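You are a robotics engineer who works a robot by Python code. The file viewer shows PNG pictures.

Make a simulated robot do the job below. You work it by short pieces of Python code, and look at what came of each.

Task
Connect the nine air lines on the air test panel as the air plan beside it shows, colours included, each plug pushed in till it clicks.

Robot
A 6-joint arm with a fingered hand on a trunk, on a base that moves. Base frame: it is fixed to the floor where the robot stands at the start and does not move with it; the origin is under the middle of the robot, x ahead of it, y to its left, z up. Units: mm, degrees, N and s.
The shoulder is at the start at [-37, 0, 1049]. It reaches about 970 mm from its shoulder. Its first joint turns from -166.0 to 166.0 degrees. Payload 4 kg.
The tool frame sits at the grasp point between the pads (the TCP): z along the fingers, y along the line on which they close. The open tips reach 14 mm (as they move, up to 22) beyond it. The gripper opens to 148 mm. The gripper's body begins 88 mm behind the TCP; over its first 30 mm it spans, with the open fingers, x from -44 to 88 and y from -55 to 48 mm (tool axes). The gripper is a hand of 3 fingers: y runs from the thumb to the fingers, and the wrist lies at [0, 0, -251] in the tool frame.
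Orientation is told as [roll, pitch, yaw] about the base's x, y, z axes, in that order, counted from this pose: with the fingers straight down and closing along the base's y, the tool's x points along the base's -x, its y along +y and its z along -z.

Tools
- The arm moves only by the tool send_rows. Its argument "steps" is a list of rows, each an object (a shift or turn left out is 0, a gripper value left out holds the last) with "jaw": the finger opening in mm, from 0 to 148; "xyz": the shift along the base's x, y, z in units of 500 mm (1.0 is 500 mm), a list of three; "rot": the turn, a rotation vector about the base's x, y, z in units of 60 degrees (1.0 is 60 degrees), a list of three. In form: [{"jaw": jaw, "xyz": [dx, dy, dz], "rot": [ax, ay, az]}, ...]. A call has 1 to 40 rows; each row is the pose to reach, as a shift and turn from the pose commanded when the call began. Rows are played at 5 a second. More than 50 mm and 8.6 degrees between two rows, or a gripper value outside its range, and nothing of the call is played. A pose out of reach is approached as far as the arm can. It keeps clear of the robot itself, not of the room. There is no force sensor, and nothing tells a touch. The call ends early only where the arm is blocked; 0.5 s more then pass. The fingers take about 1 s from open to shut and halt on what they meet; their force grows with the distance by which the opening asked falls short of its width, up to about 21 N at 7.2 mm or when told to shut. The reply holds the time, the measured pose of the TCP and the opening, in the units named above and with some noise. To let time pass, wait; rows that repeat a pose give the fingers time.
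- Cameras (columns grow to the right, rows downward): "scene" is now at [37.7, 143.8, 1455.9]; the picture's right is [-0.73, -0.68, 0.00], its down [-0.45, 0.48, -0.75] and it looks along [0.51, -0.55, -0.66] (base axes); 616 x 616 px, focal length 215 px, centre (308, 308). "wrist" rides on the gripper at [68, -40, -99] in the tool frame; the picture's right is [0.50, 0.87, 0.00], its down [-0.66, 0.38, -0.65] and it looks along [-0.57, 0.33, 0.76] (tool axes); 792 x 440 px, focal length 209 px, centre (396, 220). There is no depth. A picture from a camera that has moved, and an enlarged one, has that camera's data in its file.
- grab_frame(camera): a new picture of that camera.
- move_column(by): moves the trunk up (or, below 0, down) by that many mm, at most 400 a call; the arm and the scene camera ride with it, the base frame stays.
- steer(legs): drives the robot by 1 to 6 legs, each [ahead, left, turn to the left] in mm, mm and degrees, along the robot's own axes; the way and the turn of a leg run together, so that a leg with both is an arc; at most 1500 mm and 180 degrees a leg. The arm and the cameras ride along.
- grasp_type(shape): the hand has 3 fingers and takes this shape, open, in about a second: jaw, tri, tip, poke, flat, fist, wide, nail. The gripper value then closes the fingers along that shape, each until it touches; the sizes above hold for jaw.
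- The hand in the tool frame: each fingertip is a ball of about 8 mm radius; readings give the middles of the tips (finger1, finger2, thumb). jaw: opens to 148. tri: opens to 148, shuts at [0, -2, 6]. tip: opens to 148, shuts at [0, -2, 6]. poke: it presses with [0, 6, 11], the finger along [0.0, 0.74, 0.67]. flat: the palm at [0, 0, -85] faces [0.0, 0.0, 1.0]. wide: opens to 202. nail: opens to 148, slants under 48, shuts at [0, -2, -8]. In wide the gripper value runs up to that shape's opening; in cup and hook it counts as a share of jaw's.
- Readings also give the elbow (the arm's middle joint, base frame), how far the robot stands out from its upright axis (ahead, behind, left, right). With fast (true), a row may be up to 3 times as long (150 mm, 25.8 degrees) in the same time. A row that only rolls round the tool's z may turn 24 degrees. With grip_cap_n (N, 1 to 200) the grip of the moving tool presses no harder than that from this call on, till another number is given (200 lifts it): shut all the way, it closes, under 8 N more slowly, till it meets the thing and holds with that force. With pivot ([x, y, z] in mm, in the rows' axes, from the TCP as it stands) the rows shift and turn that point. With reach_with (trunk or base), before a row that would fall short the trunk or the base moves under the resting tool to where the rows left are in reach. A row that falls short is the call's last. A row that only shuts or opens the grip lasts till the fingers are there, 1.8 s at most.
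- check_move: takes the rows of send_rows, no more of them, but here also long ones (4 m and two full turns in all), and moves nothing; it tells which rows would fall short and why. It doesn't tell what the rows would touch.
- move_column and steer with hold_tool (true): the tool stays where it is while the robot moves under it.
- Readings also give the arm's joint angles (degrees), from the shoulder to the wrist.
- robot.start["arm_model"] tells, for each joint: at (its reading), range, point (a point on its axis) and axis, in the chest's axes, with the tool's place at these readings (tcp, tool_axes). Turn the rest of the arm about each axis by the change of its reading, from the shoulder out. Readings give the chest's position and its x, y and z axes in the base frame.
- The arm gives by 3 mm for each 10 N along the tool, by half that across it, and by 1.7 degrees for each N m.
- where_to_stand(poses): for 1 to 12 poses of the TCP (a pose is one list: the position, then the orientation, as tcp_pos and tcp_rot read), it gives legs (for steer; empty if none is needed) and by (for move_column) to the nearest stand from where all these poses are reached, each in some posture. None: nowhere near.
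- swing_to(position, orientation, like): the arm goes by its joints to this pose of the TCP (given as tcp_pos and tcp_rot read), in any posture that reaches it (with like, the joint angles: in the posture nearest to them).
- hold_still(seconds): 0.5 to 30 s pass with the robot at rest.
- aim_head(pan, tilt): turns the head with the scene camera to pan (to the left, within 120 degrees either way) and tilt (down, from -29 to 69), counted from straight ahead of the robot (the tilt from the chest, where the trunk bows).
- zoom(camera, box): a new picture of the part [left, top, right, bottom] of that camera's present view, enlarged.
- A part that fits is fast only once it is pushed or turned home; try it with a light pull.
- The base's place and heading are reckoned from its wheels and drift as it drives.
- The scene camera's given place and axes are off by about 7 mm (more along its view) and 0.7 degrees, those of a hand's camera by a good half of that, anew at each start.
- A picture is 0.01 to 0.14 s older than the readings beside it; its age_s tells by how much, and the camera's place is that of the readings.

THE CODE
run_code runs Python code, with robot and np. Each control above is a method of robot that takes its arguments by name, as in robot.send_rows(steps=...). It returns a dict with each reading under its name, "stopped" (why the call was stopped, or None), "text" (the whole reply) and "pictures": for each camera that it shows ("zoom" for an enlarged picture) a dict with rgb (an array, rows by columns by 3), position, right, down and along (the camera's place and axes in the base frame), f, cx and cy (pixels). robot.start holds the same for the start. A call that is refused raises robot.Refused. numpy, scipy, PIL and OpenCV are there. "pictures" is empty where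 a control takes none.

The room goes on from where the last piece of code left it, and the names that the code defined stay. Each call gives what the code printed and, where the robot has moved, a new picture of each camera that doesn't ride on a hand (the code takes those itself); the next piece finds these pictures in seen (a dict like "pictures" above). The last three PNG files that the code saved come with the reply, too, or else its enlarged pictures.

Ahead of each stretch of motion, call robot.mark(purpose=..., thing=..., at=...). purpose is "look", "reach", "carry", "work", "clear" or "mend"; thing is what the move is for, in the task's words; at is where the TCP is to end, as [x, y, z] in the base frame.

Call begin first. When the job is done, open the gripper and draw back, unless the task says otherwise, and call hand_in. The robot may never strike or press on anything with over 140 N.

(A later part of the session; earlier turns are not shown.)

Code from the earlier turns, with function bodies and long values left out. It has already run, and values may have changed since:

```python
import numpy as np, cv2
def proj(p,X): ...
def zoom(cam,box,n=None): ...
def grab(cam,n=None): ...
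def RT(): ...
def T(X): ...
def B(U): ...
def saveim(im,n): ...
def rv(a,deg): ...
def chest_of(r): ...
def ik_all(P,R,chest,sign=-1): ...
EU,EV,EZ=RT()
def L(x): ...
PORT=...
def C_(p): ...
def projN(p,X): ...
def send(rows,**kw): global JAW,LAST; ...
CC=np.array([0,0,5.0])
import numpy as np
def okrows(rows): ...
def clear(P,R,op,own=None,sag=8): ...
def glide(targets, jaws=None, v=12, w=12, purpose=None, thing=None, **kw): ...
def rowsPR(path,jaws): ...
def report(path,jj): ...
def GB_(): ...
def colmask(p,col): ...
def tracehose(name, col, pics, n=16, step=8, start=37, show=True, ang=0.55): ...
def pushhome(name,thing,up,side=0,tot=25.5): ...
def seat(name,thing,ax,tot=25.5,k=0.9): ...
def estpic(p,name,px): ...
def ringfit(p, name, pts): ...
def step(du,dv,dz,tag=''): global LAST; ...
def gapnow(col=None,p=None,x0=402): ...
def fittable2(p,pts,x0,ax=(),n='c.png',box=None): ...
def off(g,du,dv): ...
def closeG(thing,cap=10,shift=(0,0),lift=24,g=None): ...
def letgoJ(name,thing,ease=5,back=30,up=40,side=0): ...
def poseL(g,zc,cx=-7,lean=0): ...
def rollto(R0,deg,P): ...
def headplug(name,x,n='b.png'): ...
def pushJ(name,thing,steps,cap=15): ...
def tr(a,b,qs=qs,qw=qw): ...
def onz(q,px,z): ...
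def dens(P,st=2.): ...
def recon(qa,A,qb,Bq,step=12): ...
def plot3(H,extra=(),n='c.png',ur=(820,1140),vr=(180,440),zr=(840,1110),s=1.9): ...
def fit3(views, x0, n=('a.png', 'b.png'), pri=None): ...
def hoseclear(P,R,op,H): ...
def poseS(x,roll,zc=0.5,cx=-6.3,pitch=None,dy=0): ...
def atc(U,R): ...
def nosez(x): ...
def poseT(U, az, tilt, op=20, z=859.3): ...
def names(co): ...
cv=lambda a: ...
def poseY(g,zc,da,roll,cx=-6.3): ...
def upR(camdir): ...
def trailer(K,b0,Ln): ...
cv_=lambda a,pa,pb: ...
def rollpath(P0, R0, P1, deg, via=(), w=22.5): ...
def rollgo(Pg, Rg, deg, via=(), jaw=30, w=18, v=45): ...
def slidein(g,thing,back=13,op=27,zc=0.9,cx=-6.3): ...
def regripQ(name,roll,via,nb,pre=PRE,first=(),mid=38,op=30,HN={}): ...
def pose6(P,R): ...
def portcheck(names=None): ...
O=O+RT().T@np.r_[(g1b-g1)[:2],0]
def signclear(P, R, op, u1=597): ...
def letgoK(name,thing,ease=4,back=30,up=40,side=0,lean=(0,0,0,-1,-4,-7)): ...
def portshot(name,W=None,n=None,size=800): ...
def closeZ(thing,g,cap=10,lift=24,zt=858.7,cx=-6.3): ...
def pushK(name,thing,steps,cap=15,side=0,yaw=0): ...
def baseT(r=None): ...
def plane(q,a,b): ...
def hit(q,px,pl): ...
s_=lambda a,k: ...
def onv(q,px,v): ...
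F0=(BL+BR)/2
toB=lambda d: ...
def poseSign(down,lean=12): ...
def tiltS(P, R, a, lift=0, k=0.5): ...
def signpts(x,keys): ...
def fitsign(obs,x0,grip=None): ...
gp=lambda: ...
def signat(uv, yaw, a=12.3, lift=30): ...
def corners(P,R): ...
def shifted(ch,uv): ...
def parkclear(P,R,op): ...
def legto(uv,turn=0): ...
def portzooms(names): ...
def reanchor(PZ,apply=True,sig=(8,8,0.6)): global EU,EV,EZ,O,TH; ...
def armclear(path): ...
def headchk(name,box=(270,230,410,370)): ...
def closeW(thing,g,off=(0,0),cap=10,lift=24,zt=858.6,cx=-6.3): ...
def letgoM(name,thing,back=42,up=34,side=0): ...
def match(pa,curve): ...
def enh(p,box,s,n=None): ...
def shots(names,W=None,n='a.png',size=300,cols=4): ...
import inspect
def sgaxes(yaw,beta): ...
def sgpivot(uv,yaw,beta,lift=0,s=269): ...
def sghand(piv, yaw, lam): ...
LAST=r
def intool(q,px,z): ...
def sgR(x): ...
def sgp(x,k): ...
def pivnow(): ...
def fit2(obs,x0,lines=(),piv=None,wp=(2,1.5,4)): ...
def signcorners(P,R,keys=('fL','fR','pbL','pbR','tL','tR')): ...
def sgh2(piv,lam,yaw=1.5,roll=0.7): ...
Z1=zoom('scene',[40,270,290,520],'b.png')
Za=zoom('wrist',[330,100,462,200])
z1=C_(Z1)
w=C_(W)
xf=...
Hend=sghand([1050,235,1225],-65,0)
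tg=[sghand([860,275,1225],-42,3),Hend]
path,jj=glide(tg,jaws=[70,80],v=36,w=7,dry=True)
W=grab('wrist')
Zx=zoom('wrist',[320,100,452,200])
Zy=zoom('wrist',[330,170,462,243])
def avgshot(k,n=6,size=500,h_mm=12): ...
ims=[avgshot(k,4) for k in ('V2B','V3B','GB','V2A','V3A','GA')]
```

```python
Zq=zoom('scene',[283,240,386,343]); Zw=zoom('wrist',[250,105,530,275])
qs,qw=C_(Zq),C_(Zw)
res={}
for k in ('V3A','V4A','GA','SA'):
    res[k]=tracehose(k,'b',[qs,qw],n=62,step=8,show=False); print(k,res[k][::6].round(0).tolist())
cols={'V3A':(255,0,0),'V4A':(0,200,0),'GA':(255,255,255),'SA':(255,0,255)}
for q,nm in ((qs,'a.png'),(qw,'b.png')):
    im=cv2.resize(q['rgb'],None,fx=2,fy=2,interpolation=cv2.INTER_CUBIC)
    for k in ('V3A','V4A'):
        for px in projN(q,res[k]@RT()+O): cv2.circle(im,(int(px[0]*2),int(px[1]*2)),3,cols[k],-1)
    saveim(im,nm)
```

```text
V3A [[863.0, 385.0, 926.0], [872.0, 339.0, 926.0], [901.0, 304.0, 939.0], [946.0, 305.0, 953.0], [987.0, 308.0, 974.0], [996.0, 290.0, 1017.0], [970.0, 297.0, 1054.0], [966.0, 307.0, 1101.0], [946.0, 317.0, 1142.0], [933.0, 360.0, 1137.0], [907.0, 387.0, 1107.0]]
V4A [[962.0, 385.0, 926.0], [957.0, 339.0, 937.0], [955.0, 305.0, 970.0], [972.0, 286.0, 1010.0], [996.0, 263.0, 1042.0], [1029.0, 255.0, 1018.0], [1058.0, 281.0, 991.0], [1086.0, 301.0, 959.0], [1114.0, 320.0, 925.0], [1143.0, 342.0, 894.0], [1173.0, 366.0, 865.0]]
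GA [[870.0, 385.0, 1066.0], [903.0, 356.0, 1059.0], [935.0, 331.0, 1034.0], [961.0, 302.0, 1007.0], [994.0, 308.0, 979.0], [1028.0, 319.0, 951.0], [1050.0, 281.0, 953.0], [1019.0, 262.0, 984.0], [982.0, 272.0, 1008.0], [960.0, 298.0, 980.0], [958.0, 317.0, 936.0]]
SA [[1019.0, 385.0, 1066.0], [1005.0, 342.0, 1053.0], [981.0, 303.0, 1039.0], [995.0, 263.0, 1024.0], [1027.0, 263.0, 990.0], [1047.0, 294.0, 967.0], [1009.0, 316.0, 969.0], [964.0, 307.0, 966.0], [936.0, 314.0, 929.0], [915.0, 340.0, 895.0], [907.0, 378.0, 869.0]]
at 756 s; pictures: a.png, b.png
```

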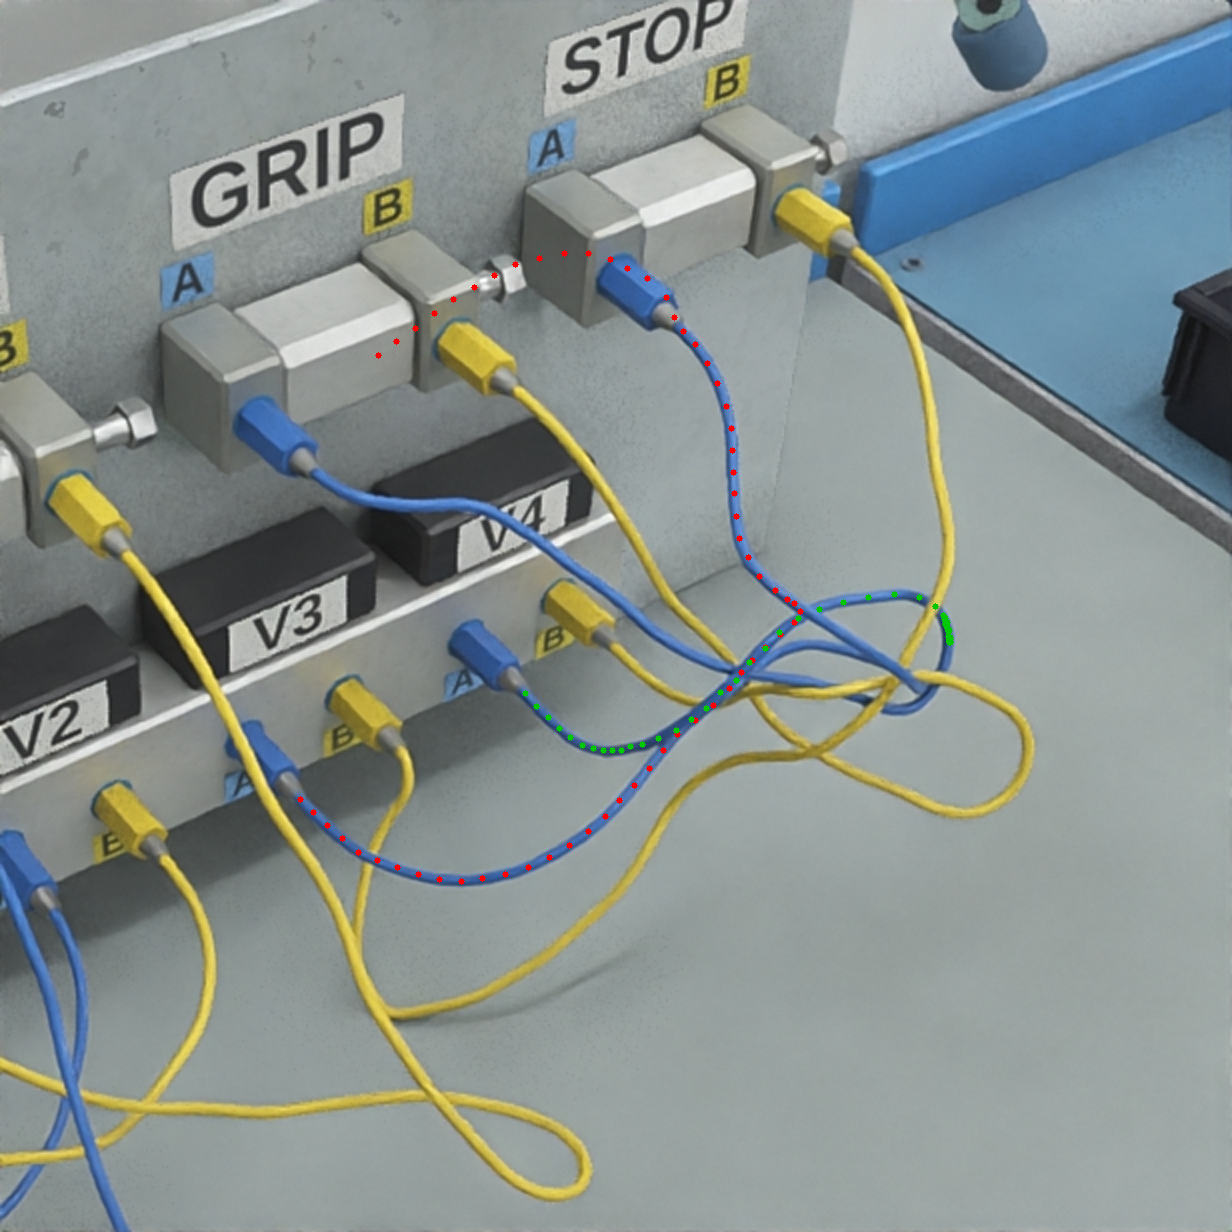

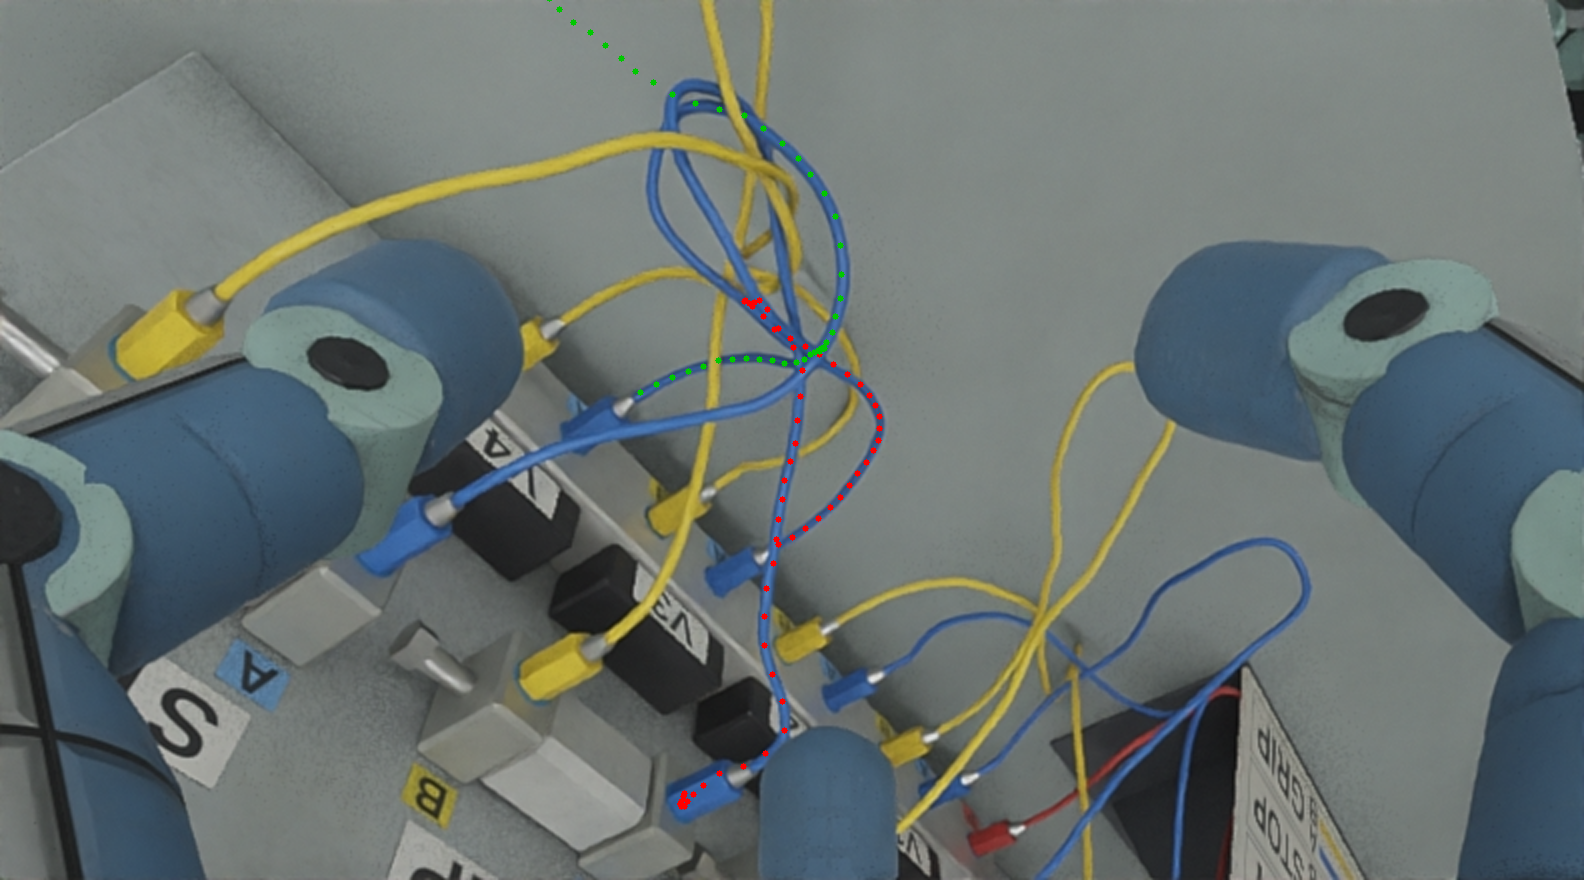

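```python
def avgzoom(cam,box,n=5):
    ps=[zoom(cam,box) for i in range(n)]; p=dict(ps[0]); p['rgb']=np.mean([x['rgb'].astype('f4') for x in ps],0).astype('u1'); return p
Wa=avgzoom('wrist',[320,112,452,186]); Sa=avgzoom('scene',[283,240,386,343])
def big(p,box,s,g=0.75):
    im=p['rgb'][box[1]:box[3],box[0]:box[2]]; im=cv2.resize(im,None,fx=s,fy=s,interpolation=cv2.INTER_CUBIC).astype('f4')
    im=im+1.2*(im-cv2.GaussianBlur(im,(0,0),s*2)); return np.clip(255*(np.clip(im,0,255)/255)**g,0,255).astype('u1')
saveim(big(Wa,(270,30,520,420),3.2),'a.png'); saveim(big(Sa,(300,275,500,400),7),'b.png')
```

```text
at 756 s; pictures: a.png, b.png
```

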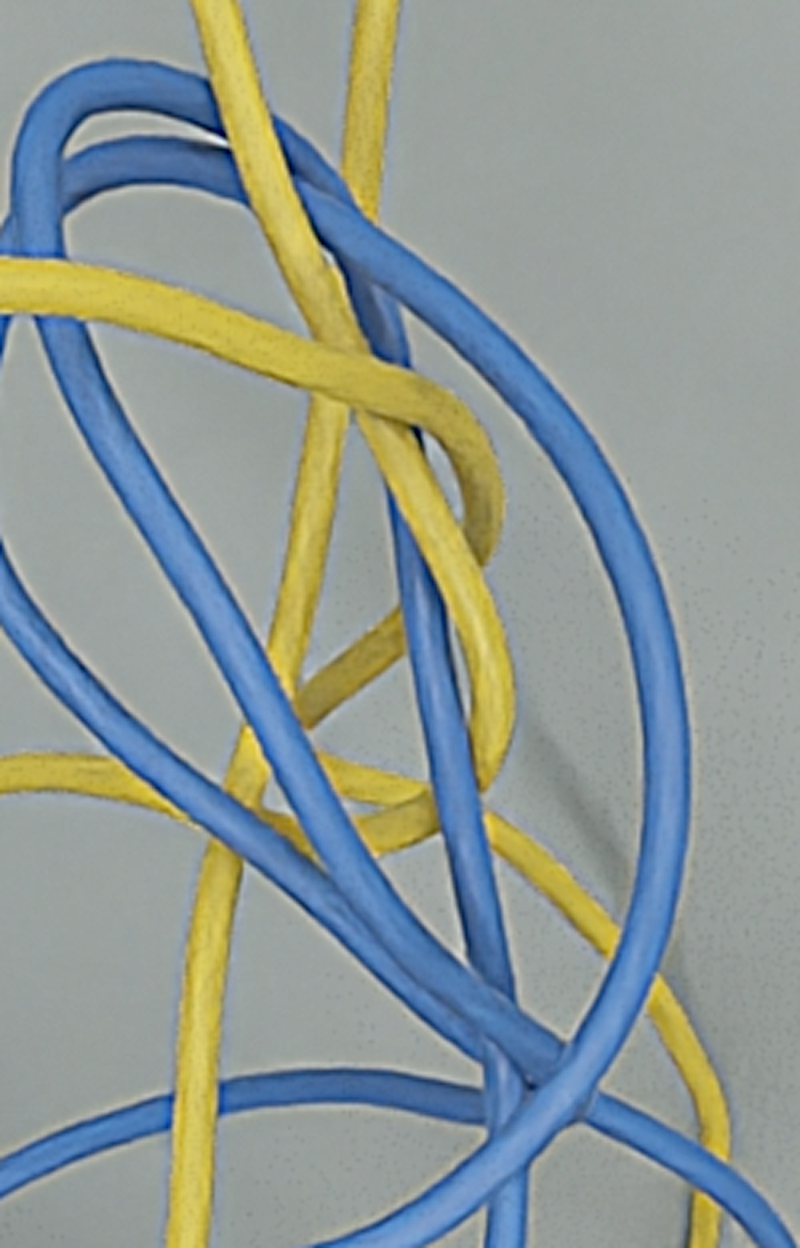

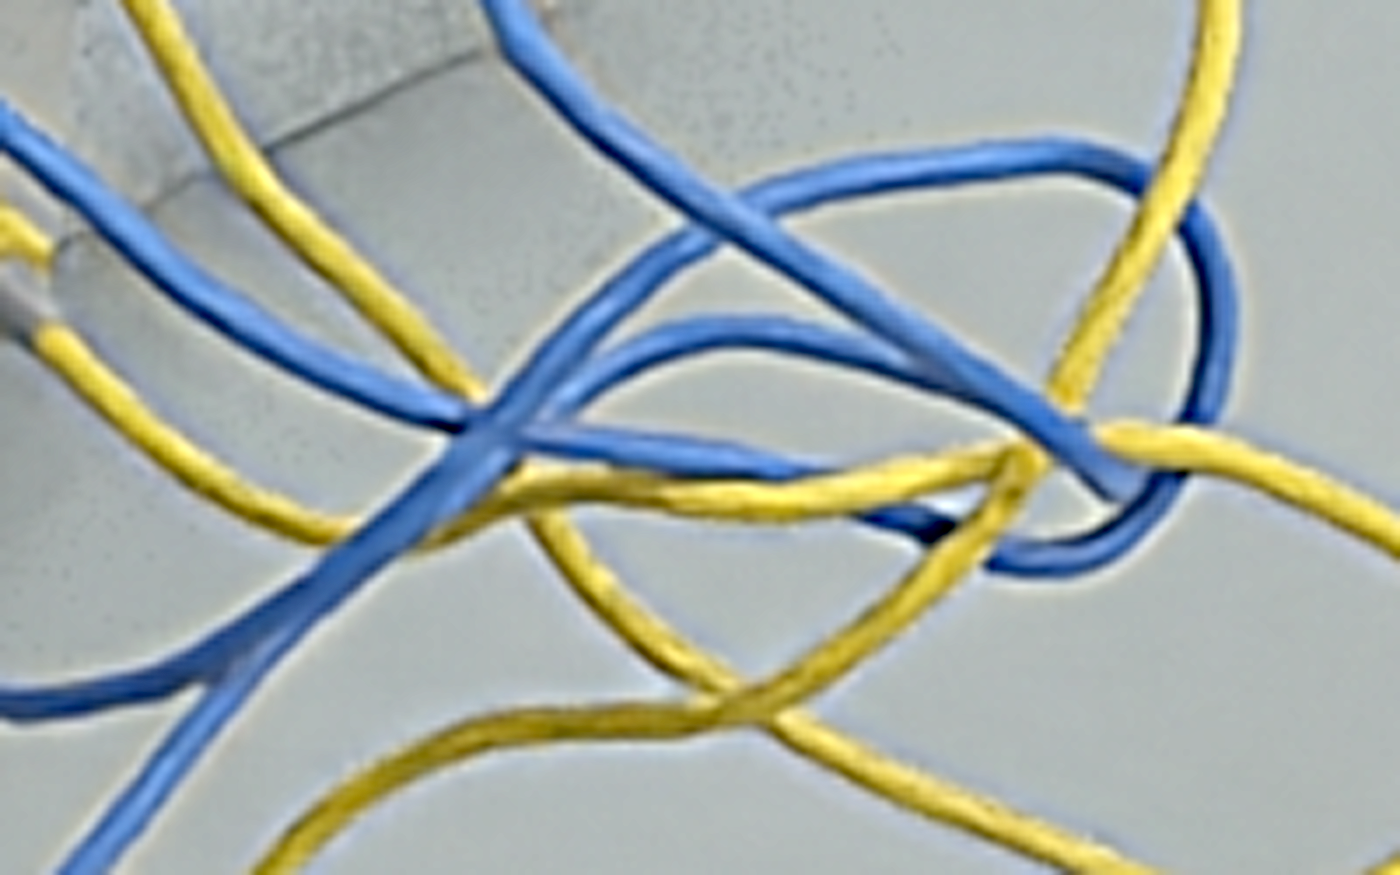

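```python
def avgport(k,n=6):
    ps=[portshot(k,W) for i in range(n)]; p=dict(ps[0]); p['rgb']=np.mean([x['rgb'].astype('f4') for x in ps],0); return p
def rectify(p,k,s=20,h=14):
    # the picture laid onto the plane of the port's mouth
    q=C_(p); a=(np.arange(2*h*s)+.5)/s-h; U=PORT[k]+np.stack([*np.broadcast_arrays(a[None,:],0*a[None,:],-a[:,None])],-1).reshape(-1,3)
    px=projN(q,U@RT()+O).reshape(len(a),len(a),2).astype('f4')-0.5
    return cv2.remap(p['rgb'].astype('f4'),px[...,0],px[...,1],cv2.INTER_CUBIC)
AP={k:avgport(k) for k in ('V2A','V2B','V3A','V3B','GB','GA','SB','V4A')}
ims=[]
for k in ('V2B','V3B','GB','V2A','V3A','GA'):
    t=np.clip(rectify(AP[k],k,18)*1.35,0,255).astype('u1').copy(); d=T(C_(AP[k])['position'])-PORT[k]; cv2.putText(t,k,(4,20),0,0.7,(255,255,255),2); ims.append(t); print(k,(d/-d[1]).round(2))
saveim(np.vstack([np.hstack(ims[:3]),np.hstack(ims[3:])]),'a.png')
```

```text
V2B [ 1.3 -1.   1.8]
V3B [ 0.9 -1.   1.8]
GB [ 0.7 -1.   1.2]
V2A [ 1.5 -1.   1.8]
V3A [ 1.1 -1.   1.8]
GA [ 1.1 -1.   1.2]
at 756 s; pictures: a.png
```

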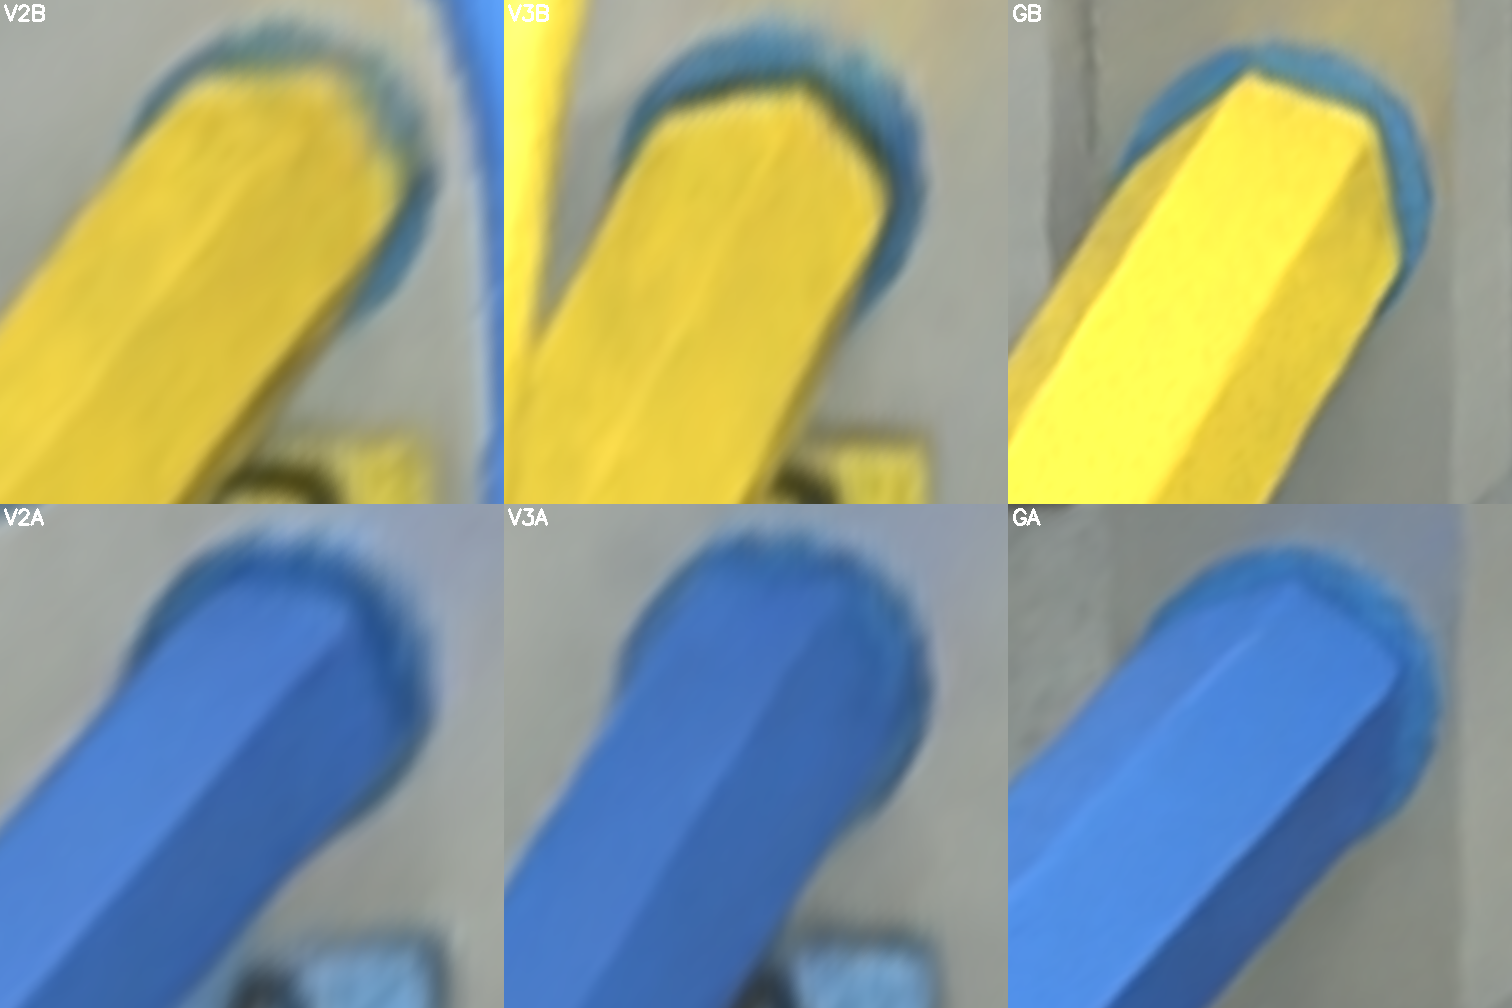

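```python
Zs=zoom('scene',[265,245,375,355]); qs=C_(Zs); qw=C_(Zw)
HT2={}
for k,c,n in (('V3B','y',24),('GB','y',30),('TB','y',28),('V4B','y',18),('V2B','y',16)):
    HT2[k]=tracehose(k,c,[qs,qw],n=n,step=8,show=False); print(k,HT2[k][::3].round(0).tolist())
HT2['V3A']=res['V3A'][:25]; HT2['V4A']=res['V4A'][:16]; HT2['GA']=res['GA'][:58]; HT2['SA']=res['SA'][:42]
for q,nm in ((qs,'a.png'),(qw,'b.png')):
    im=cv2.resize(q['rgb'],None,fx=2,fy=2,interpolation=cv2.INTER_CUBIC)
    for k in HT2:
        for px in projN(q,HT2[k]@RT()+O): cv2.circle(im,(int(px[0]*2),int(px[1]*2)),3,(255,0,0),-1)
    saveim(im,nm)
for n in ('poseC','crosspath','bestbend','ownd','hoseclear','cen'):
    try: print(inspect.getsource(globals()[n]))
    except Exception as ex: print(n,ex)
print(CC)
```

```text
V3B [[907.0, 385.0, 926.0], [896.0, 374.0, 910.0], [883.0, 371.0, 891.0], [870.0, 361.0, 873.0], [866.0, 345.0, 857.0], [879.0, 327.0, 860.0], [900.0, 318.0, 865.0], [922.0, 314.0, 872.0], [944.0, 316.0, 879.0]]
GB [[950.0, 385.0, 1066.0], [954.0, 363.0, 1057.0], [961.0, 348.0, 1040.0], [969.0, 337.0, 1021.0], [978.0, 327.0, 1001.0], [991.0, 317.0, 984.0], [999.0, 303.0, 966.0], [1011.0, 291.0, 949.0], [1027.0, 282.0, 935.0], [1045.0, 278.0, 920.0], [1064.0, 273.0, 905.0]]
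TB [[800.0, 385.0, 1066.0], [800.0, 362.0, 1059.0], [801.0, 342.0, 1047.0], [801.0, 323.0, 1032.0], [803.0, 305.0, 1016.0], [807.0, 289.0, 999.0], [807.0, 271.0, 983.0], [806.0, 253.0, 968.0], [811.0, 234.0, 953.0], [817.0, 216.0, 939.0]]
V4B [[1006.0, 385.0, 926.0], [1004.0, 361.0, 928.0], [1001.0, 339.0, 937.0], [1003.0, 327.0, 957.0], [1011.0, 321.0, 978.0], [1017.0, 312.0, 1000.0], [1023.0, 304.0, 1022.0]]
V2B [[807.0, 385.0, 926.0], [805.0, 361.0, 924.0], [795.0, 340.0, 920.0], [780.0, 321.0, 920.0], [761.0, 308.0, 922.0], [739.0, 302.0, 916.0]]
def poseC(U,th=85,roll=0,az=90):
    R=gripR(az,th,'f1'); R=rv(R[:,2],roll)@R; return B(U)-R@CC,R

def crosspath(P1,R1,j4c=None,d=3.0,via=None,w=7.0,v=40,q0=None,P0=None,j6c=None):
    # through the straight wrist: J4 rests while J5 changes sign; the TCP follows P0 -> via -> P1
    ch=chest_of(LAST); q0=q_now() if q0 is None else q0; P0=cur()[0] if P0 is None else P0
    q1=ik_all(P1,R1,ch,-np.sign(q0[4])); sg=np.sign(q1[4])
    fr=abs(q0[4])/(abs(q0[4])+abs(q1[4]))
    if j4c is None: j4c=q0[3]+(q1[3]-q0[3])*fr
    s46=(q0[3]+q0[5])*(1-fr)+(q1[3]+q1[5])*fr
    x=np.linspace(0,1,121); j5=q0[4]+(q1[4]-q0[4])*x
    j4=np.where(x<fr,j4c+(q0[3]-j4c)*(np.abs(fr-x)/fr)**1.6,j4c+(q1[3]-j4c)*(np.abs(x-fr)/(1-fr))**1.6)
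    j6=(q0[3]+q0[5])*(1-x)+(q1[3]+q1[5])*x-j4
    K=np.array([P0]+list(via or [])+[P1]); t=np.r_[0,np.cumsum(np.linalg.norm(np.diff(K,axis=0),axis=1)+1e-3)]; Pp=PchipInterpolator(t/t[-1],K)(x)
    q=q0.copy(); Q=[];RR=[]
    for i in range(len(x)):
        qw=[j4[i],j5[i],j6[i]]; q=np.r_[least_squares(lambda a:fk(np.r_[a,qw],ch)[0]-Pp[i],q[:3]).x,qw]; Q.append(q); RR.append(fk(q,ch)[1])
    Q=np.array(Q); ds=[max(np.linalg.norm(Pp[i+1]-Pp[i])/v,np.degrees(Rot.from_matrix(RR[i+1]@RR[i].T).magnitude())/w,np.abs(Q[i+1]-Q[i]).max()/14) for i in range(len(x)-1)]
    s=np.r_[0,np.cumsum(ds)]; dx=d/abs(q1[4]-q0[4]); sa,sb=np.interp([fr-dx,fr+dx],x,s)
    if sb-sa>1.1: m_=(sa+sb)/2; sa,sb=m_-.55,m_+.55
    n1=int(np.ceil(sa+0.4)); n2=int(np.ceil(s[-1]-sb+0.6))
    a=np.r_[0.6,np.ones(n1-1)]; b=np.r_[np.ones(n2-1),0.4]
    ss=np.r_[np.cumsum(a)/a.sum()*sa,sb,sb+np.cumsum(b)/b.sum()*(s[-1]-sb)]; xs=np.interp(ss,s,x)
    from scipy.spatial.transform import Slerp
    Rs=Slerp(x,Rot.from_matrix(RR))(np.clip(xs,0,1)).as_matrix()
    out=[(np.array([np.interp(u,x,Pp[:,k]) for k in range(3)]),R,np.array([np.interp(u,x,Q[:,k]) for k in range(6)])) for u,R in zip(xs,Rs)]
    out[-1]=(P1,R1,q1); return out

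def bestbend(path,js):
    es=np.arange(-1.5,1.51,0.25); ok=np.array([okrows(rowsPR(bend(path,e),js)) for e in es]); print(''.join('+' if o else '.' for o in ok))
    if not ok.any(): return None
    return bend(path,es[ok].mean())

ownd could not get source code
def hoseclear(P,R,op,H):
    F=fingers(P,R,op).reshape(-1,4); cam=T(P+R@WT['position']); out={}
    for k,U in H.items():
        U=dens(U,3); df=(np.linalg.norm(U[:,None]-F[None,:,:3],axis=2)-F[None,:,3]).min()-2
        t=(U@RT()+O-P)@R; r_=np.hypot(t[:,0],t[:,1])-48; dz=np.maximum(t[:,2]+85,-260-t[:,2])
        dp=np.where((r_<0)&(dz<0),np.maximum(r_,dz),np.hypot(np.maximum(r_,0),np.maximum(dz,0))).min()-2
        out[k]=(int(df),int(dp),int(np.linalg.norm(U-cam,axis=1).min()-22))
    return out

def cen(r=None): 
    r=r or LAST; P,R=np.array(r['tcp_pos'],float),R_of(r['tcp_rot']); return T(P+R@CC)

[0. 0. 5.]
at 756 s; pictures: a.png, b.png
```

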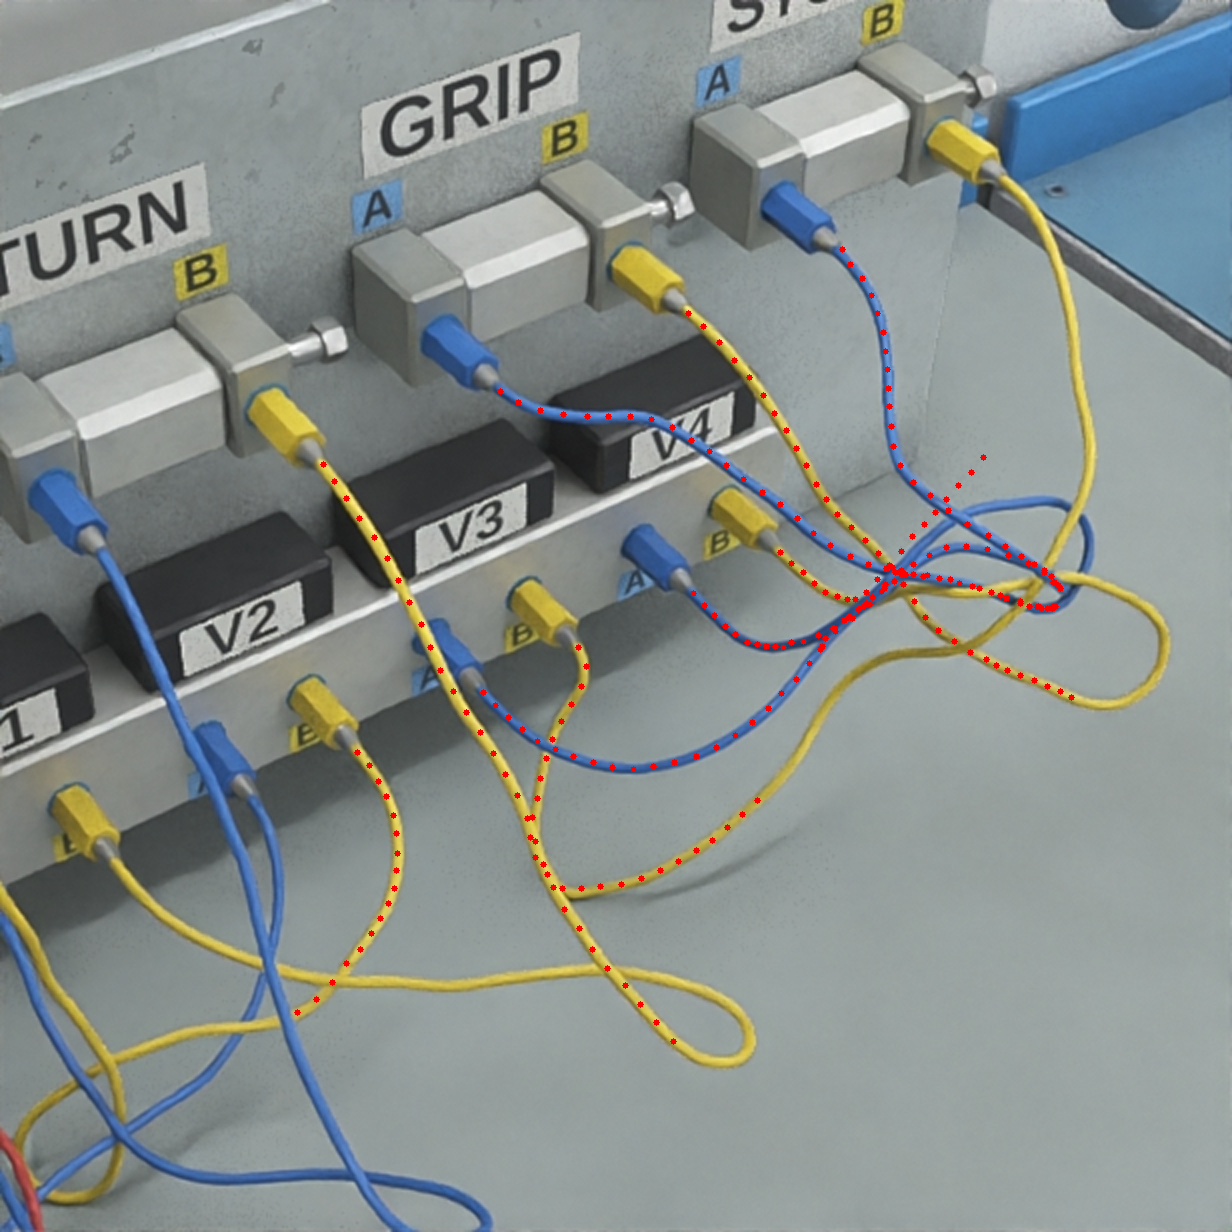

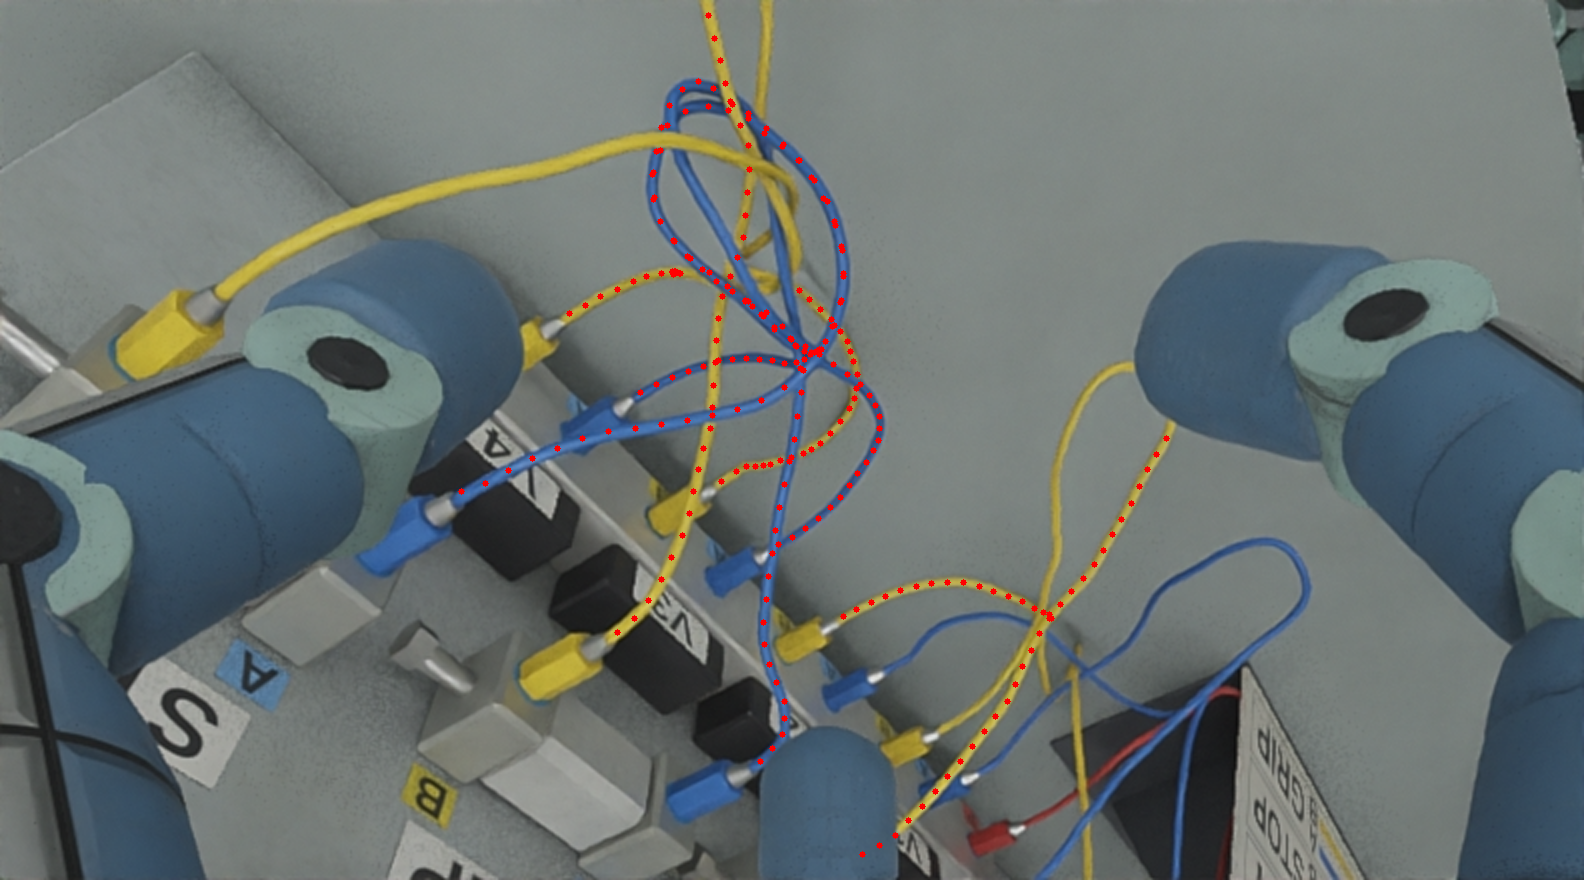

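```python
Sa=avgzoom('scene',[262,255,365,358],6); qs=C_(Sa)
def tile(p,q,k,size=480,hm=30):
    m=proj(q,B(PORT[k]-[0,17,0])); Xc=B(PORT[k]); h=max(np.linalg.norm(proj(q,Xc+hm*d)-proj(q,Xc)) for d in (EU,EZ,-EU,-EZ,EV))*0.85; s=size/(2*h)
    M=np.array([[s,0,size/2-(m[0]-.5)*s],[0,s,size/2-(m[1]-.5)*s]]); t=np.clip(cv2.warpAffine(p['rgb'].astype('f4'),M,(size,size),flags=cv2.INTER_CUBIC)*1.25,0,255).astype('u1')
    for dv in (0,24,35):
        x=(proj(q,B(PORT[k]-[0,dv,0]))-m)*s+size/2; cv2.drawMarker(t,(int(x[0]),int(x[1])),(255,0,0),cv2.MARKER_CROSS,12,1)
    cv2.putText(t,'%s %.1f px/mm'%(k,s*q['f']/((Xc-q['position'])@q['along'])),(4,20),0,0.6,(255,255,255),2); return t
ks=('V2B','V3B','V3A')
saveim(np.vstack([np.hstack([tile(AP[k],C_(AP[k]),k) for k in ks]),np.hstack([tile(Sa,qs,k) for k in ('V2B','V3B','V4B')])]),'a.png')
```

```text
at 756 s; pictures: a.png
```

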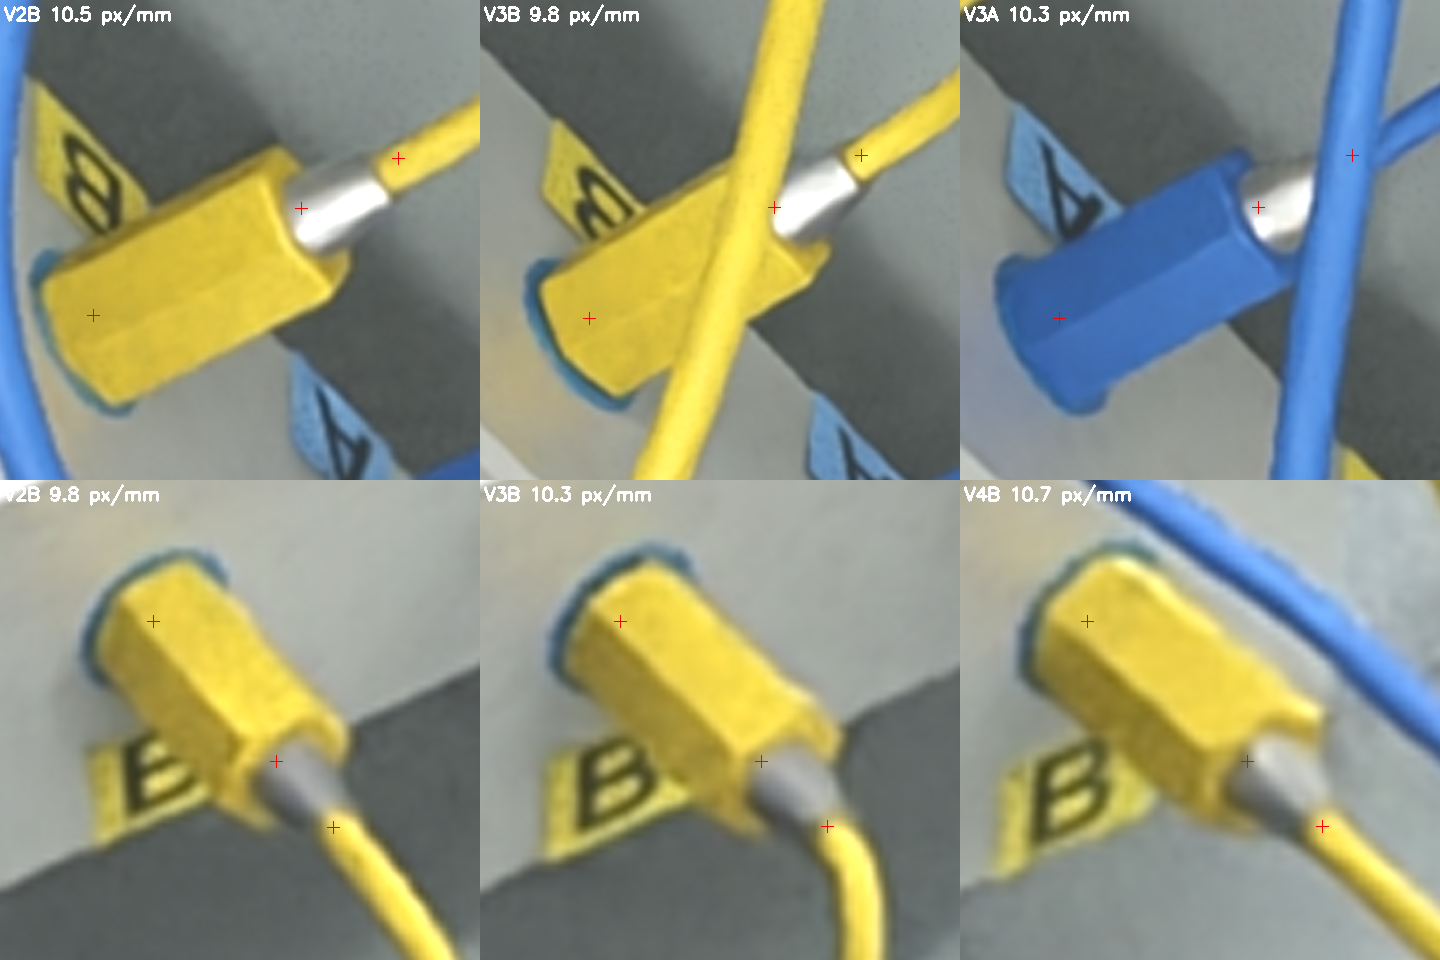

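```python
FA={'f1':30,'f2':150,'th':270}
def forkpose(U,t,psi,top,op=10,roll=0):
    # two tips either side of the ferrule at U, the third above the plug's body
    z=np.array([np.sin(np.radians(psi))*np.sin(np.radians(t)),np.cos(np.radians(psi))*np.sin(np.radians(t)),-np.cos(np.radians(t))])
    up=np.array([0,0,1.])-z*z[2]; up/=np.linalg.norm(up); up=rv(z,roll)@up; s=np.cross(z,up); a=np.radians(FA[top])
    x=up*np.cos(a)-s*np.sin(a); y=np.cross(z,x); R=np.array([toB(x),toB(y),toB(z)]).T; r=8+op/2
    return B(np.array(U,float)+up*r/2)-R@np.array([0,0,5.8]),R
HN={k:v for k,v in HT2.items() if k!='V3B'}; HN['V4B']=HT2['V4B'][:10]
U0=PORT['V3B']+[0,-32,1]; ch=chest_of(LAST)
for top in ('f1','th','f2'):
  for t in (40,48,56):
    for psi in (0,10,20):
        P,R=forkpose(U0,t,psi,top); hc=hoseclear(P,R,14,HN); bad={k:min(v) for k,v in hc.items() if min(v)<3}
        qa=ik_all(P,R,ch,1); c=clear(P,R,14)
        print(top,t,psi,bad,None if qa is None else np.round(qa).astype(int),c['panel'],c['cam'])
```

```text
f1 40 0 {'GA': -16} [ 26  39 104 104  20 -66] 7.2 52.2
f1 40 10 {'GA': -6} [ 23  38 106 127  14 -78] 7.5 41.4
f1 40 20 {'V3A': 2, 'GA': 1} [  20   38  107  165   10 -106] 8.2 28.7
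f1 48 0 {'V3A': 2, 'V4A': -2, 'GA': -7} [ 28  40 109 126  29 -89] 10.8 67.4
f1 48 10 {'V3A': 0, 'V4A': 2} [  24   39  111  148   26 -100] 11.0 55.3
f1 48 20 {'V3A': -1} [  20   39  112  173   24 -114] 11.7 41.3
f1 56 0 {'V3A': -1, 'V4A': -6, 'GA': 0} [  29   43  112  136   41 -100] 13.2 82.3
f1 56 10 {'V3A': -3, 'V4A': 2} [  25   42  115  156   39 -108] 13.4 69.6
f1 56 20 {'V3A': -5} [  20   41  116  176   38 -116] 13.9 55.0
th 40 0 {'GB': -4, 'GA': -16} [ 26  39 104 104  20  54] 7.2 50.9
th 40 10 {'GB': -16, 'GA': -6} [ 23  38 106 127  14  42] 7.5 61.3
th 40 20 {'GB': -12, 'V3A': 2, 'GA': 1} [ 20  38 107 165  10  14] 8.2 71.1
th 48 0 {'GB': -12, 'V3A': 2, 'V4A': -2, 'GA': -7} [ 28  40 109 126  29  31] 10.8 66.3
th 48 10 {'GB': -12, 'V3A': 0, 'V4A': 2, 'GA': 2} [ 24  39 111 148  26  20] 11.0 76.4
th 48 20 {'GB': 0, 'V3A': -1, 'GA': -9} [ 20  39 112 173  24   6] 11.7 85.7
th 56 0 {'GB': -11, 'V3A': -1, 'V4A': -6, 'GA': 0} [ 29  43 112 136  41  20] 13.2 81.5
th 56 10 {'GB': -2, 'V3A': -3, 'V4A': 2, 'GA': -6} [ 25  42 115 156  39  12] 13.4 91.3
th 56 20 {'V3A': -5, 'GA': -14} [ 20  41 116 176  38   4] 13.9 99.9
f2 40 0 {'GA': -16} [ 26  39 104 104  20 174] 7.2 140.5
f2 40 10 {'GA': -6} [ 23  38 106 127  14 162] 7.5 138.6
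f2 40 20 {'V3A': 2, 'GA': 1} [ 20  38 107 165  10 134] 8.2 133.1
f2 48 0 {'V3A': 2, 'V4A': -2, 'GA': -7} [ 28  40 109 126  29 151] 10.8 143.9
f2 48 10 {'V3A': 0, 'V4A': 2} [ 24  39 111 148  26 140] 11.0 141.9
f2 48 20 {'V3A': -1} [ 20  39 112 173  24 126] 11.7 136.2
f2 56 0 {'V3A': -1, 'V4A': -6, 'GA': 0} [ 29  43 112 137  41 140] 13.2 144.9
f2 56 10 {'V3A': -3, 'V4A': 2} [ 25  42 115 156  39 132] 13.4 143.0
f2 56 20 {'V3A': -5} [ 20  41 116 176  38 124] 13.9 137.2
at 756 s; pictures: none, as the robot has not moved
```

```python
Sb=avgzoom('scene',[255,235,358,338],8); qs=C_(Sb)
def rect2(p,q,k,s=13,h=14.6):
    a=(np.arange(int(2*h*s))+.5)/s-h; U=PORT[k]+np.stack([*np.broadcast_arrays(a[None,:],0*a[None,:],-a[:,None])],-1).reshape(-1,3)
    px=projN(q,U@RT()+O).reshape(len(a),len(a),2).astype('f4')-0.5
    t=np.clip(cv2.remap(p['rgb'].astype('f4'),px[...,0],px[...,1],cv2.INTER_CUBIC)*1.2,0,255).astype('u1').copy(); d=T(q['position'])-PORT[k]
    cv2.putText(t,'%s %.1f %.1f'%(k,d[0]/-d[1],d[2]/-d[1]),(4,20),0,0.6,(255,255,255),2); return t
ks=['V1B','V2B','V3B','V4B','TB','GB','SB','TA','V4A','GA','SA','V3A']
ims=[rect2(Sb,qs,k) for k in ks]
saveim(np.vstack([np.hstack(ims[i:i+4]) for i in (0,4,8)]),'a.png')
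AP.update({k:avgport(k) for k in ('SA','V1B','V1A','TA','LA','LB','P','AIR')})
ks=['SB','SA','V4A','TA','LB','LA','P','AIR']
ims=[rect2(AP[k],C_(AP[k]),k) for k in ks]
saveim(np.vstack([np.hstack(ims[i:i+4]) for i in (0,4)]),'b.png')
```

```text
at 756 s; pictures: a.png, b.png
```

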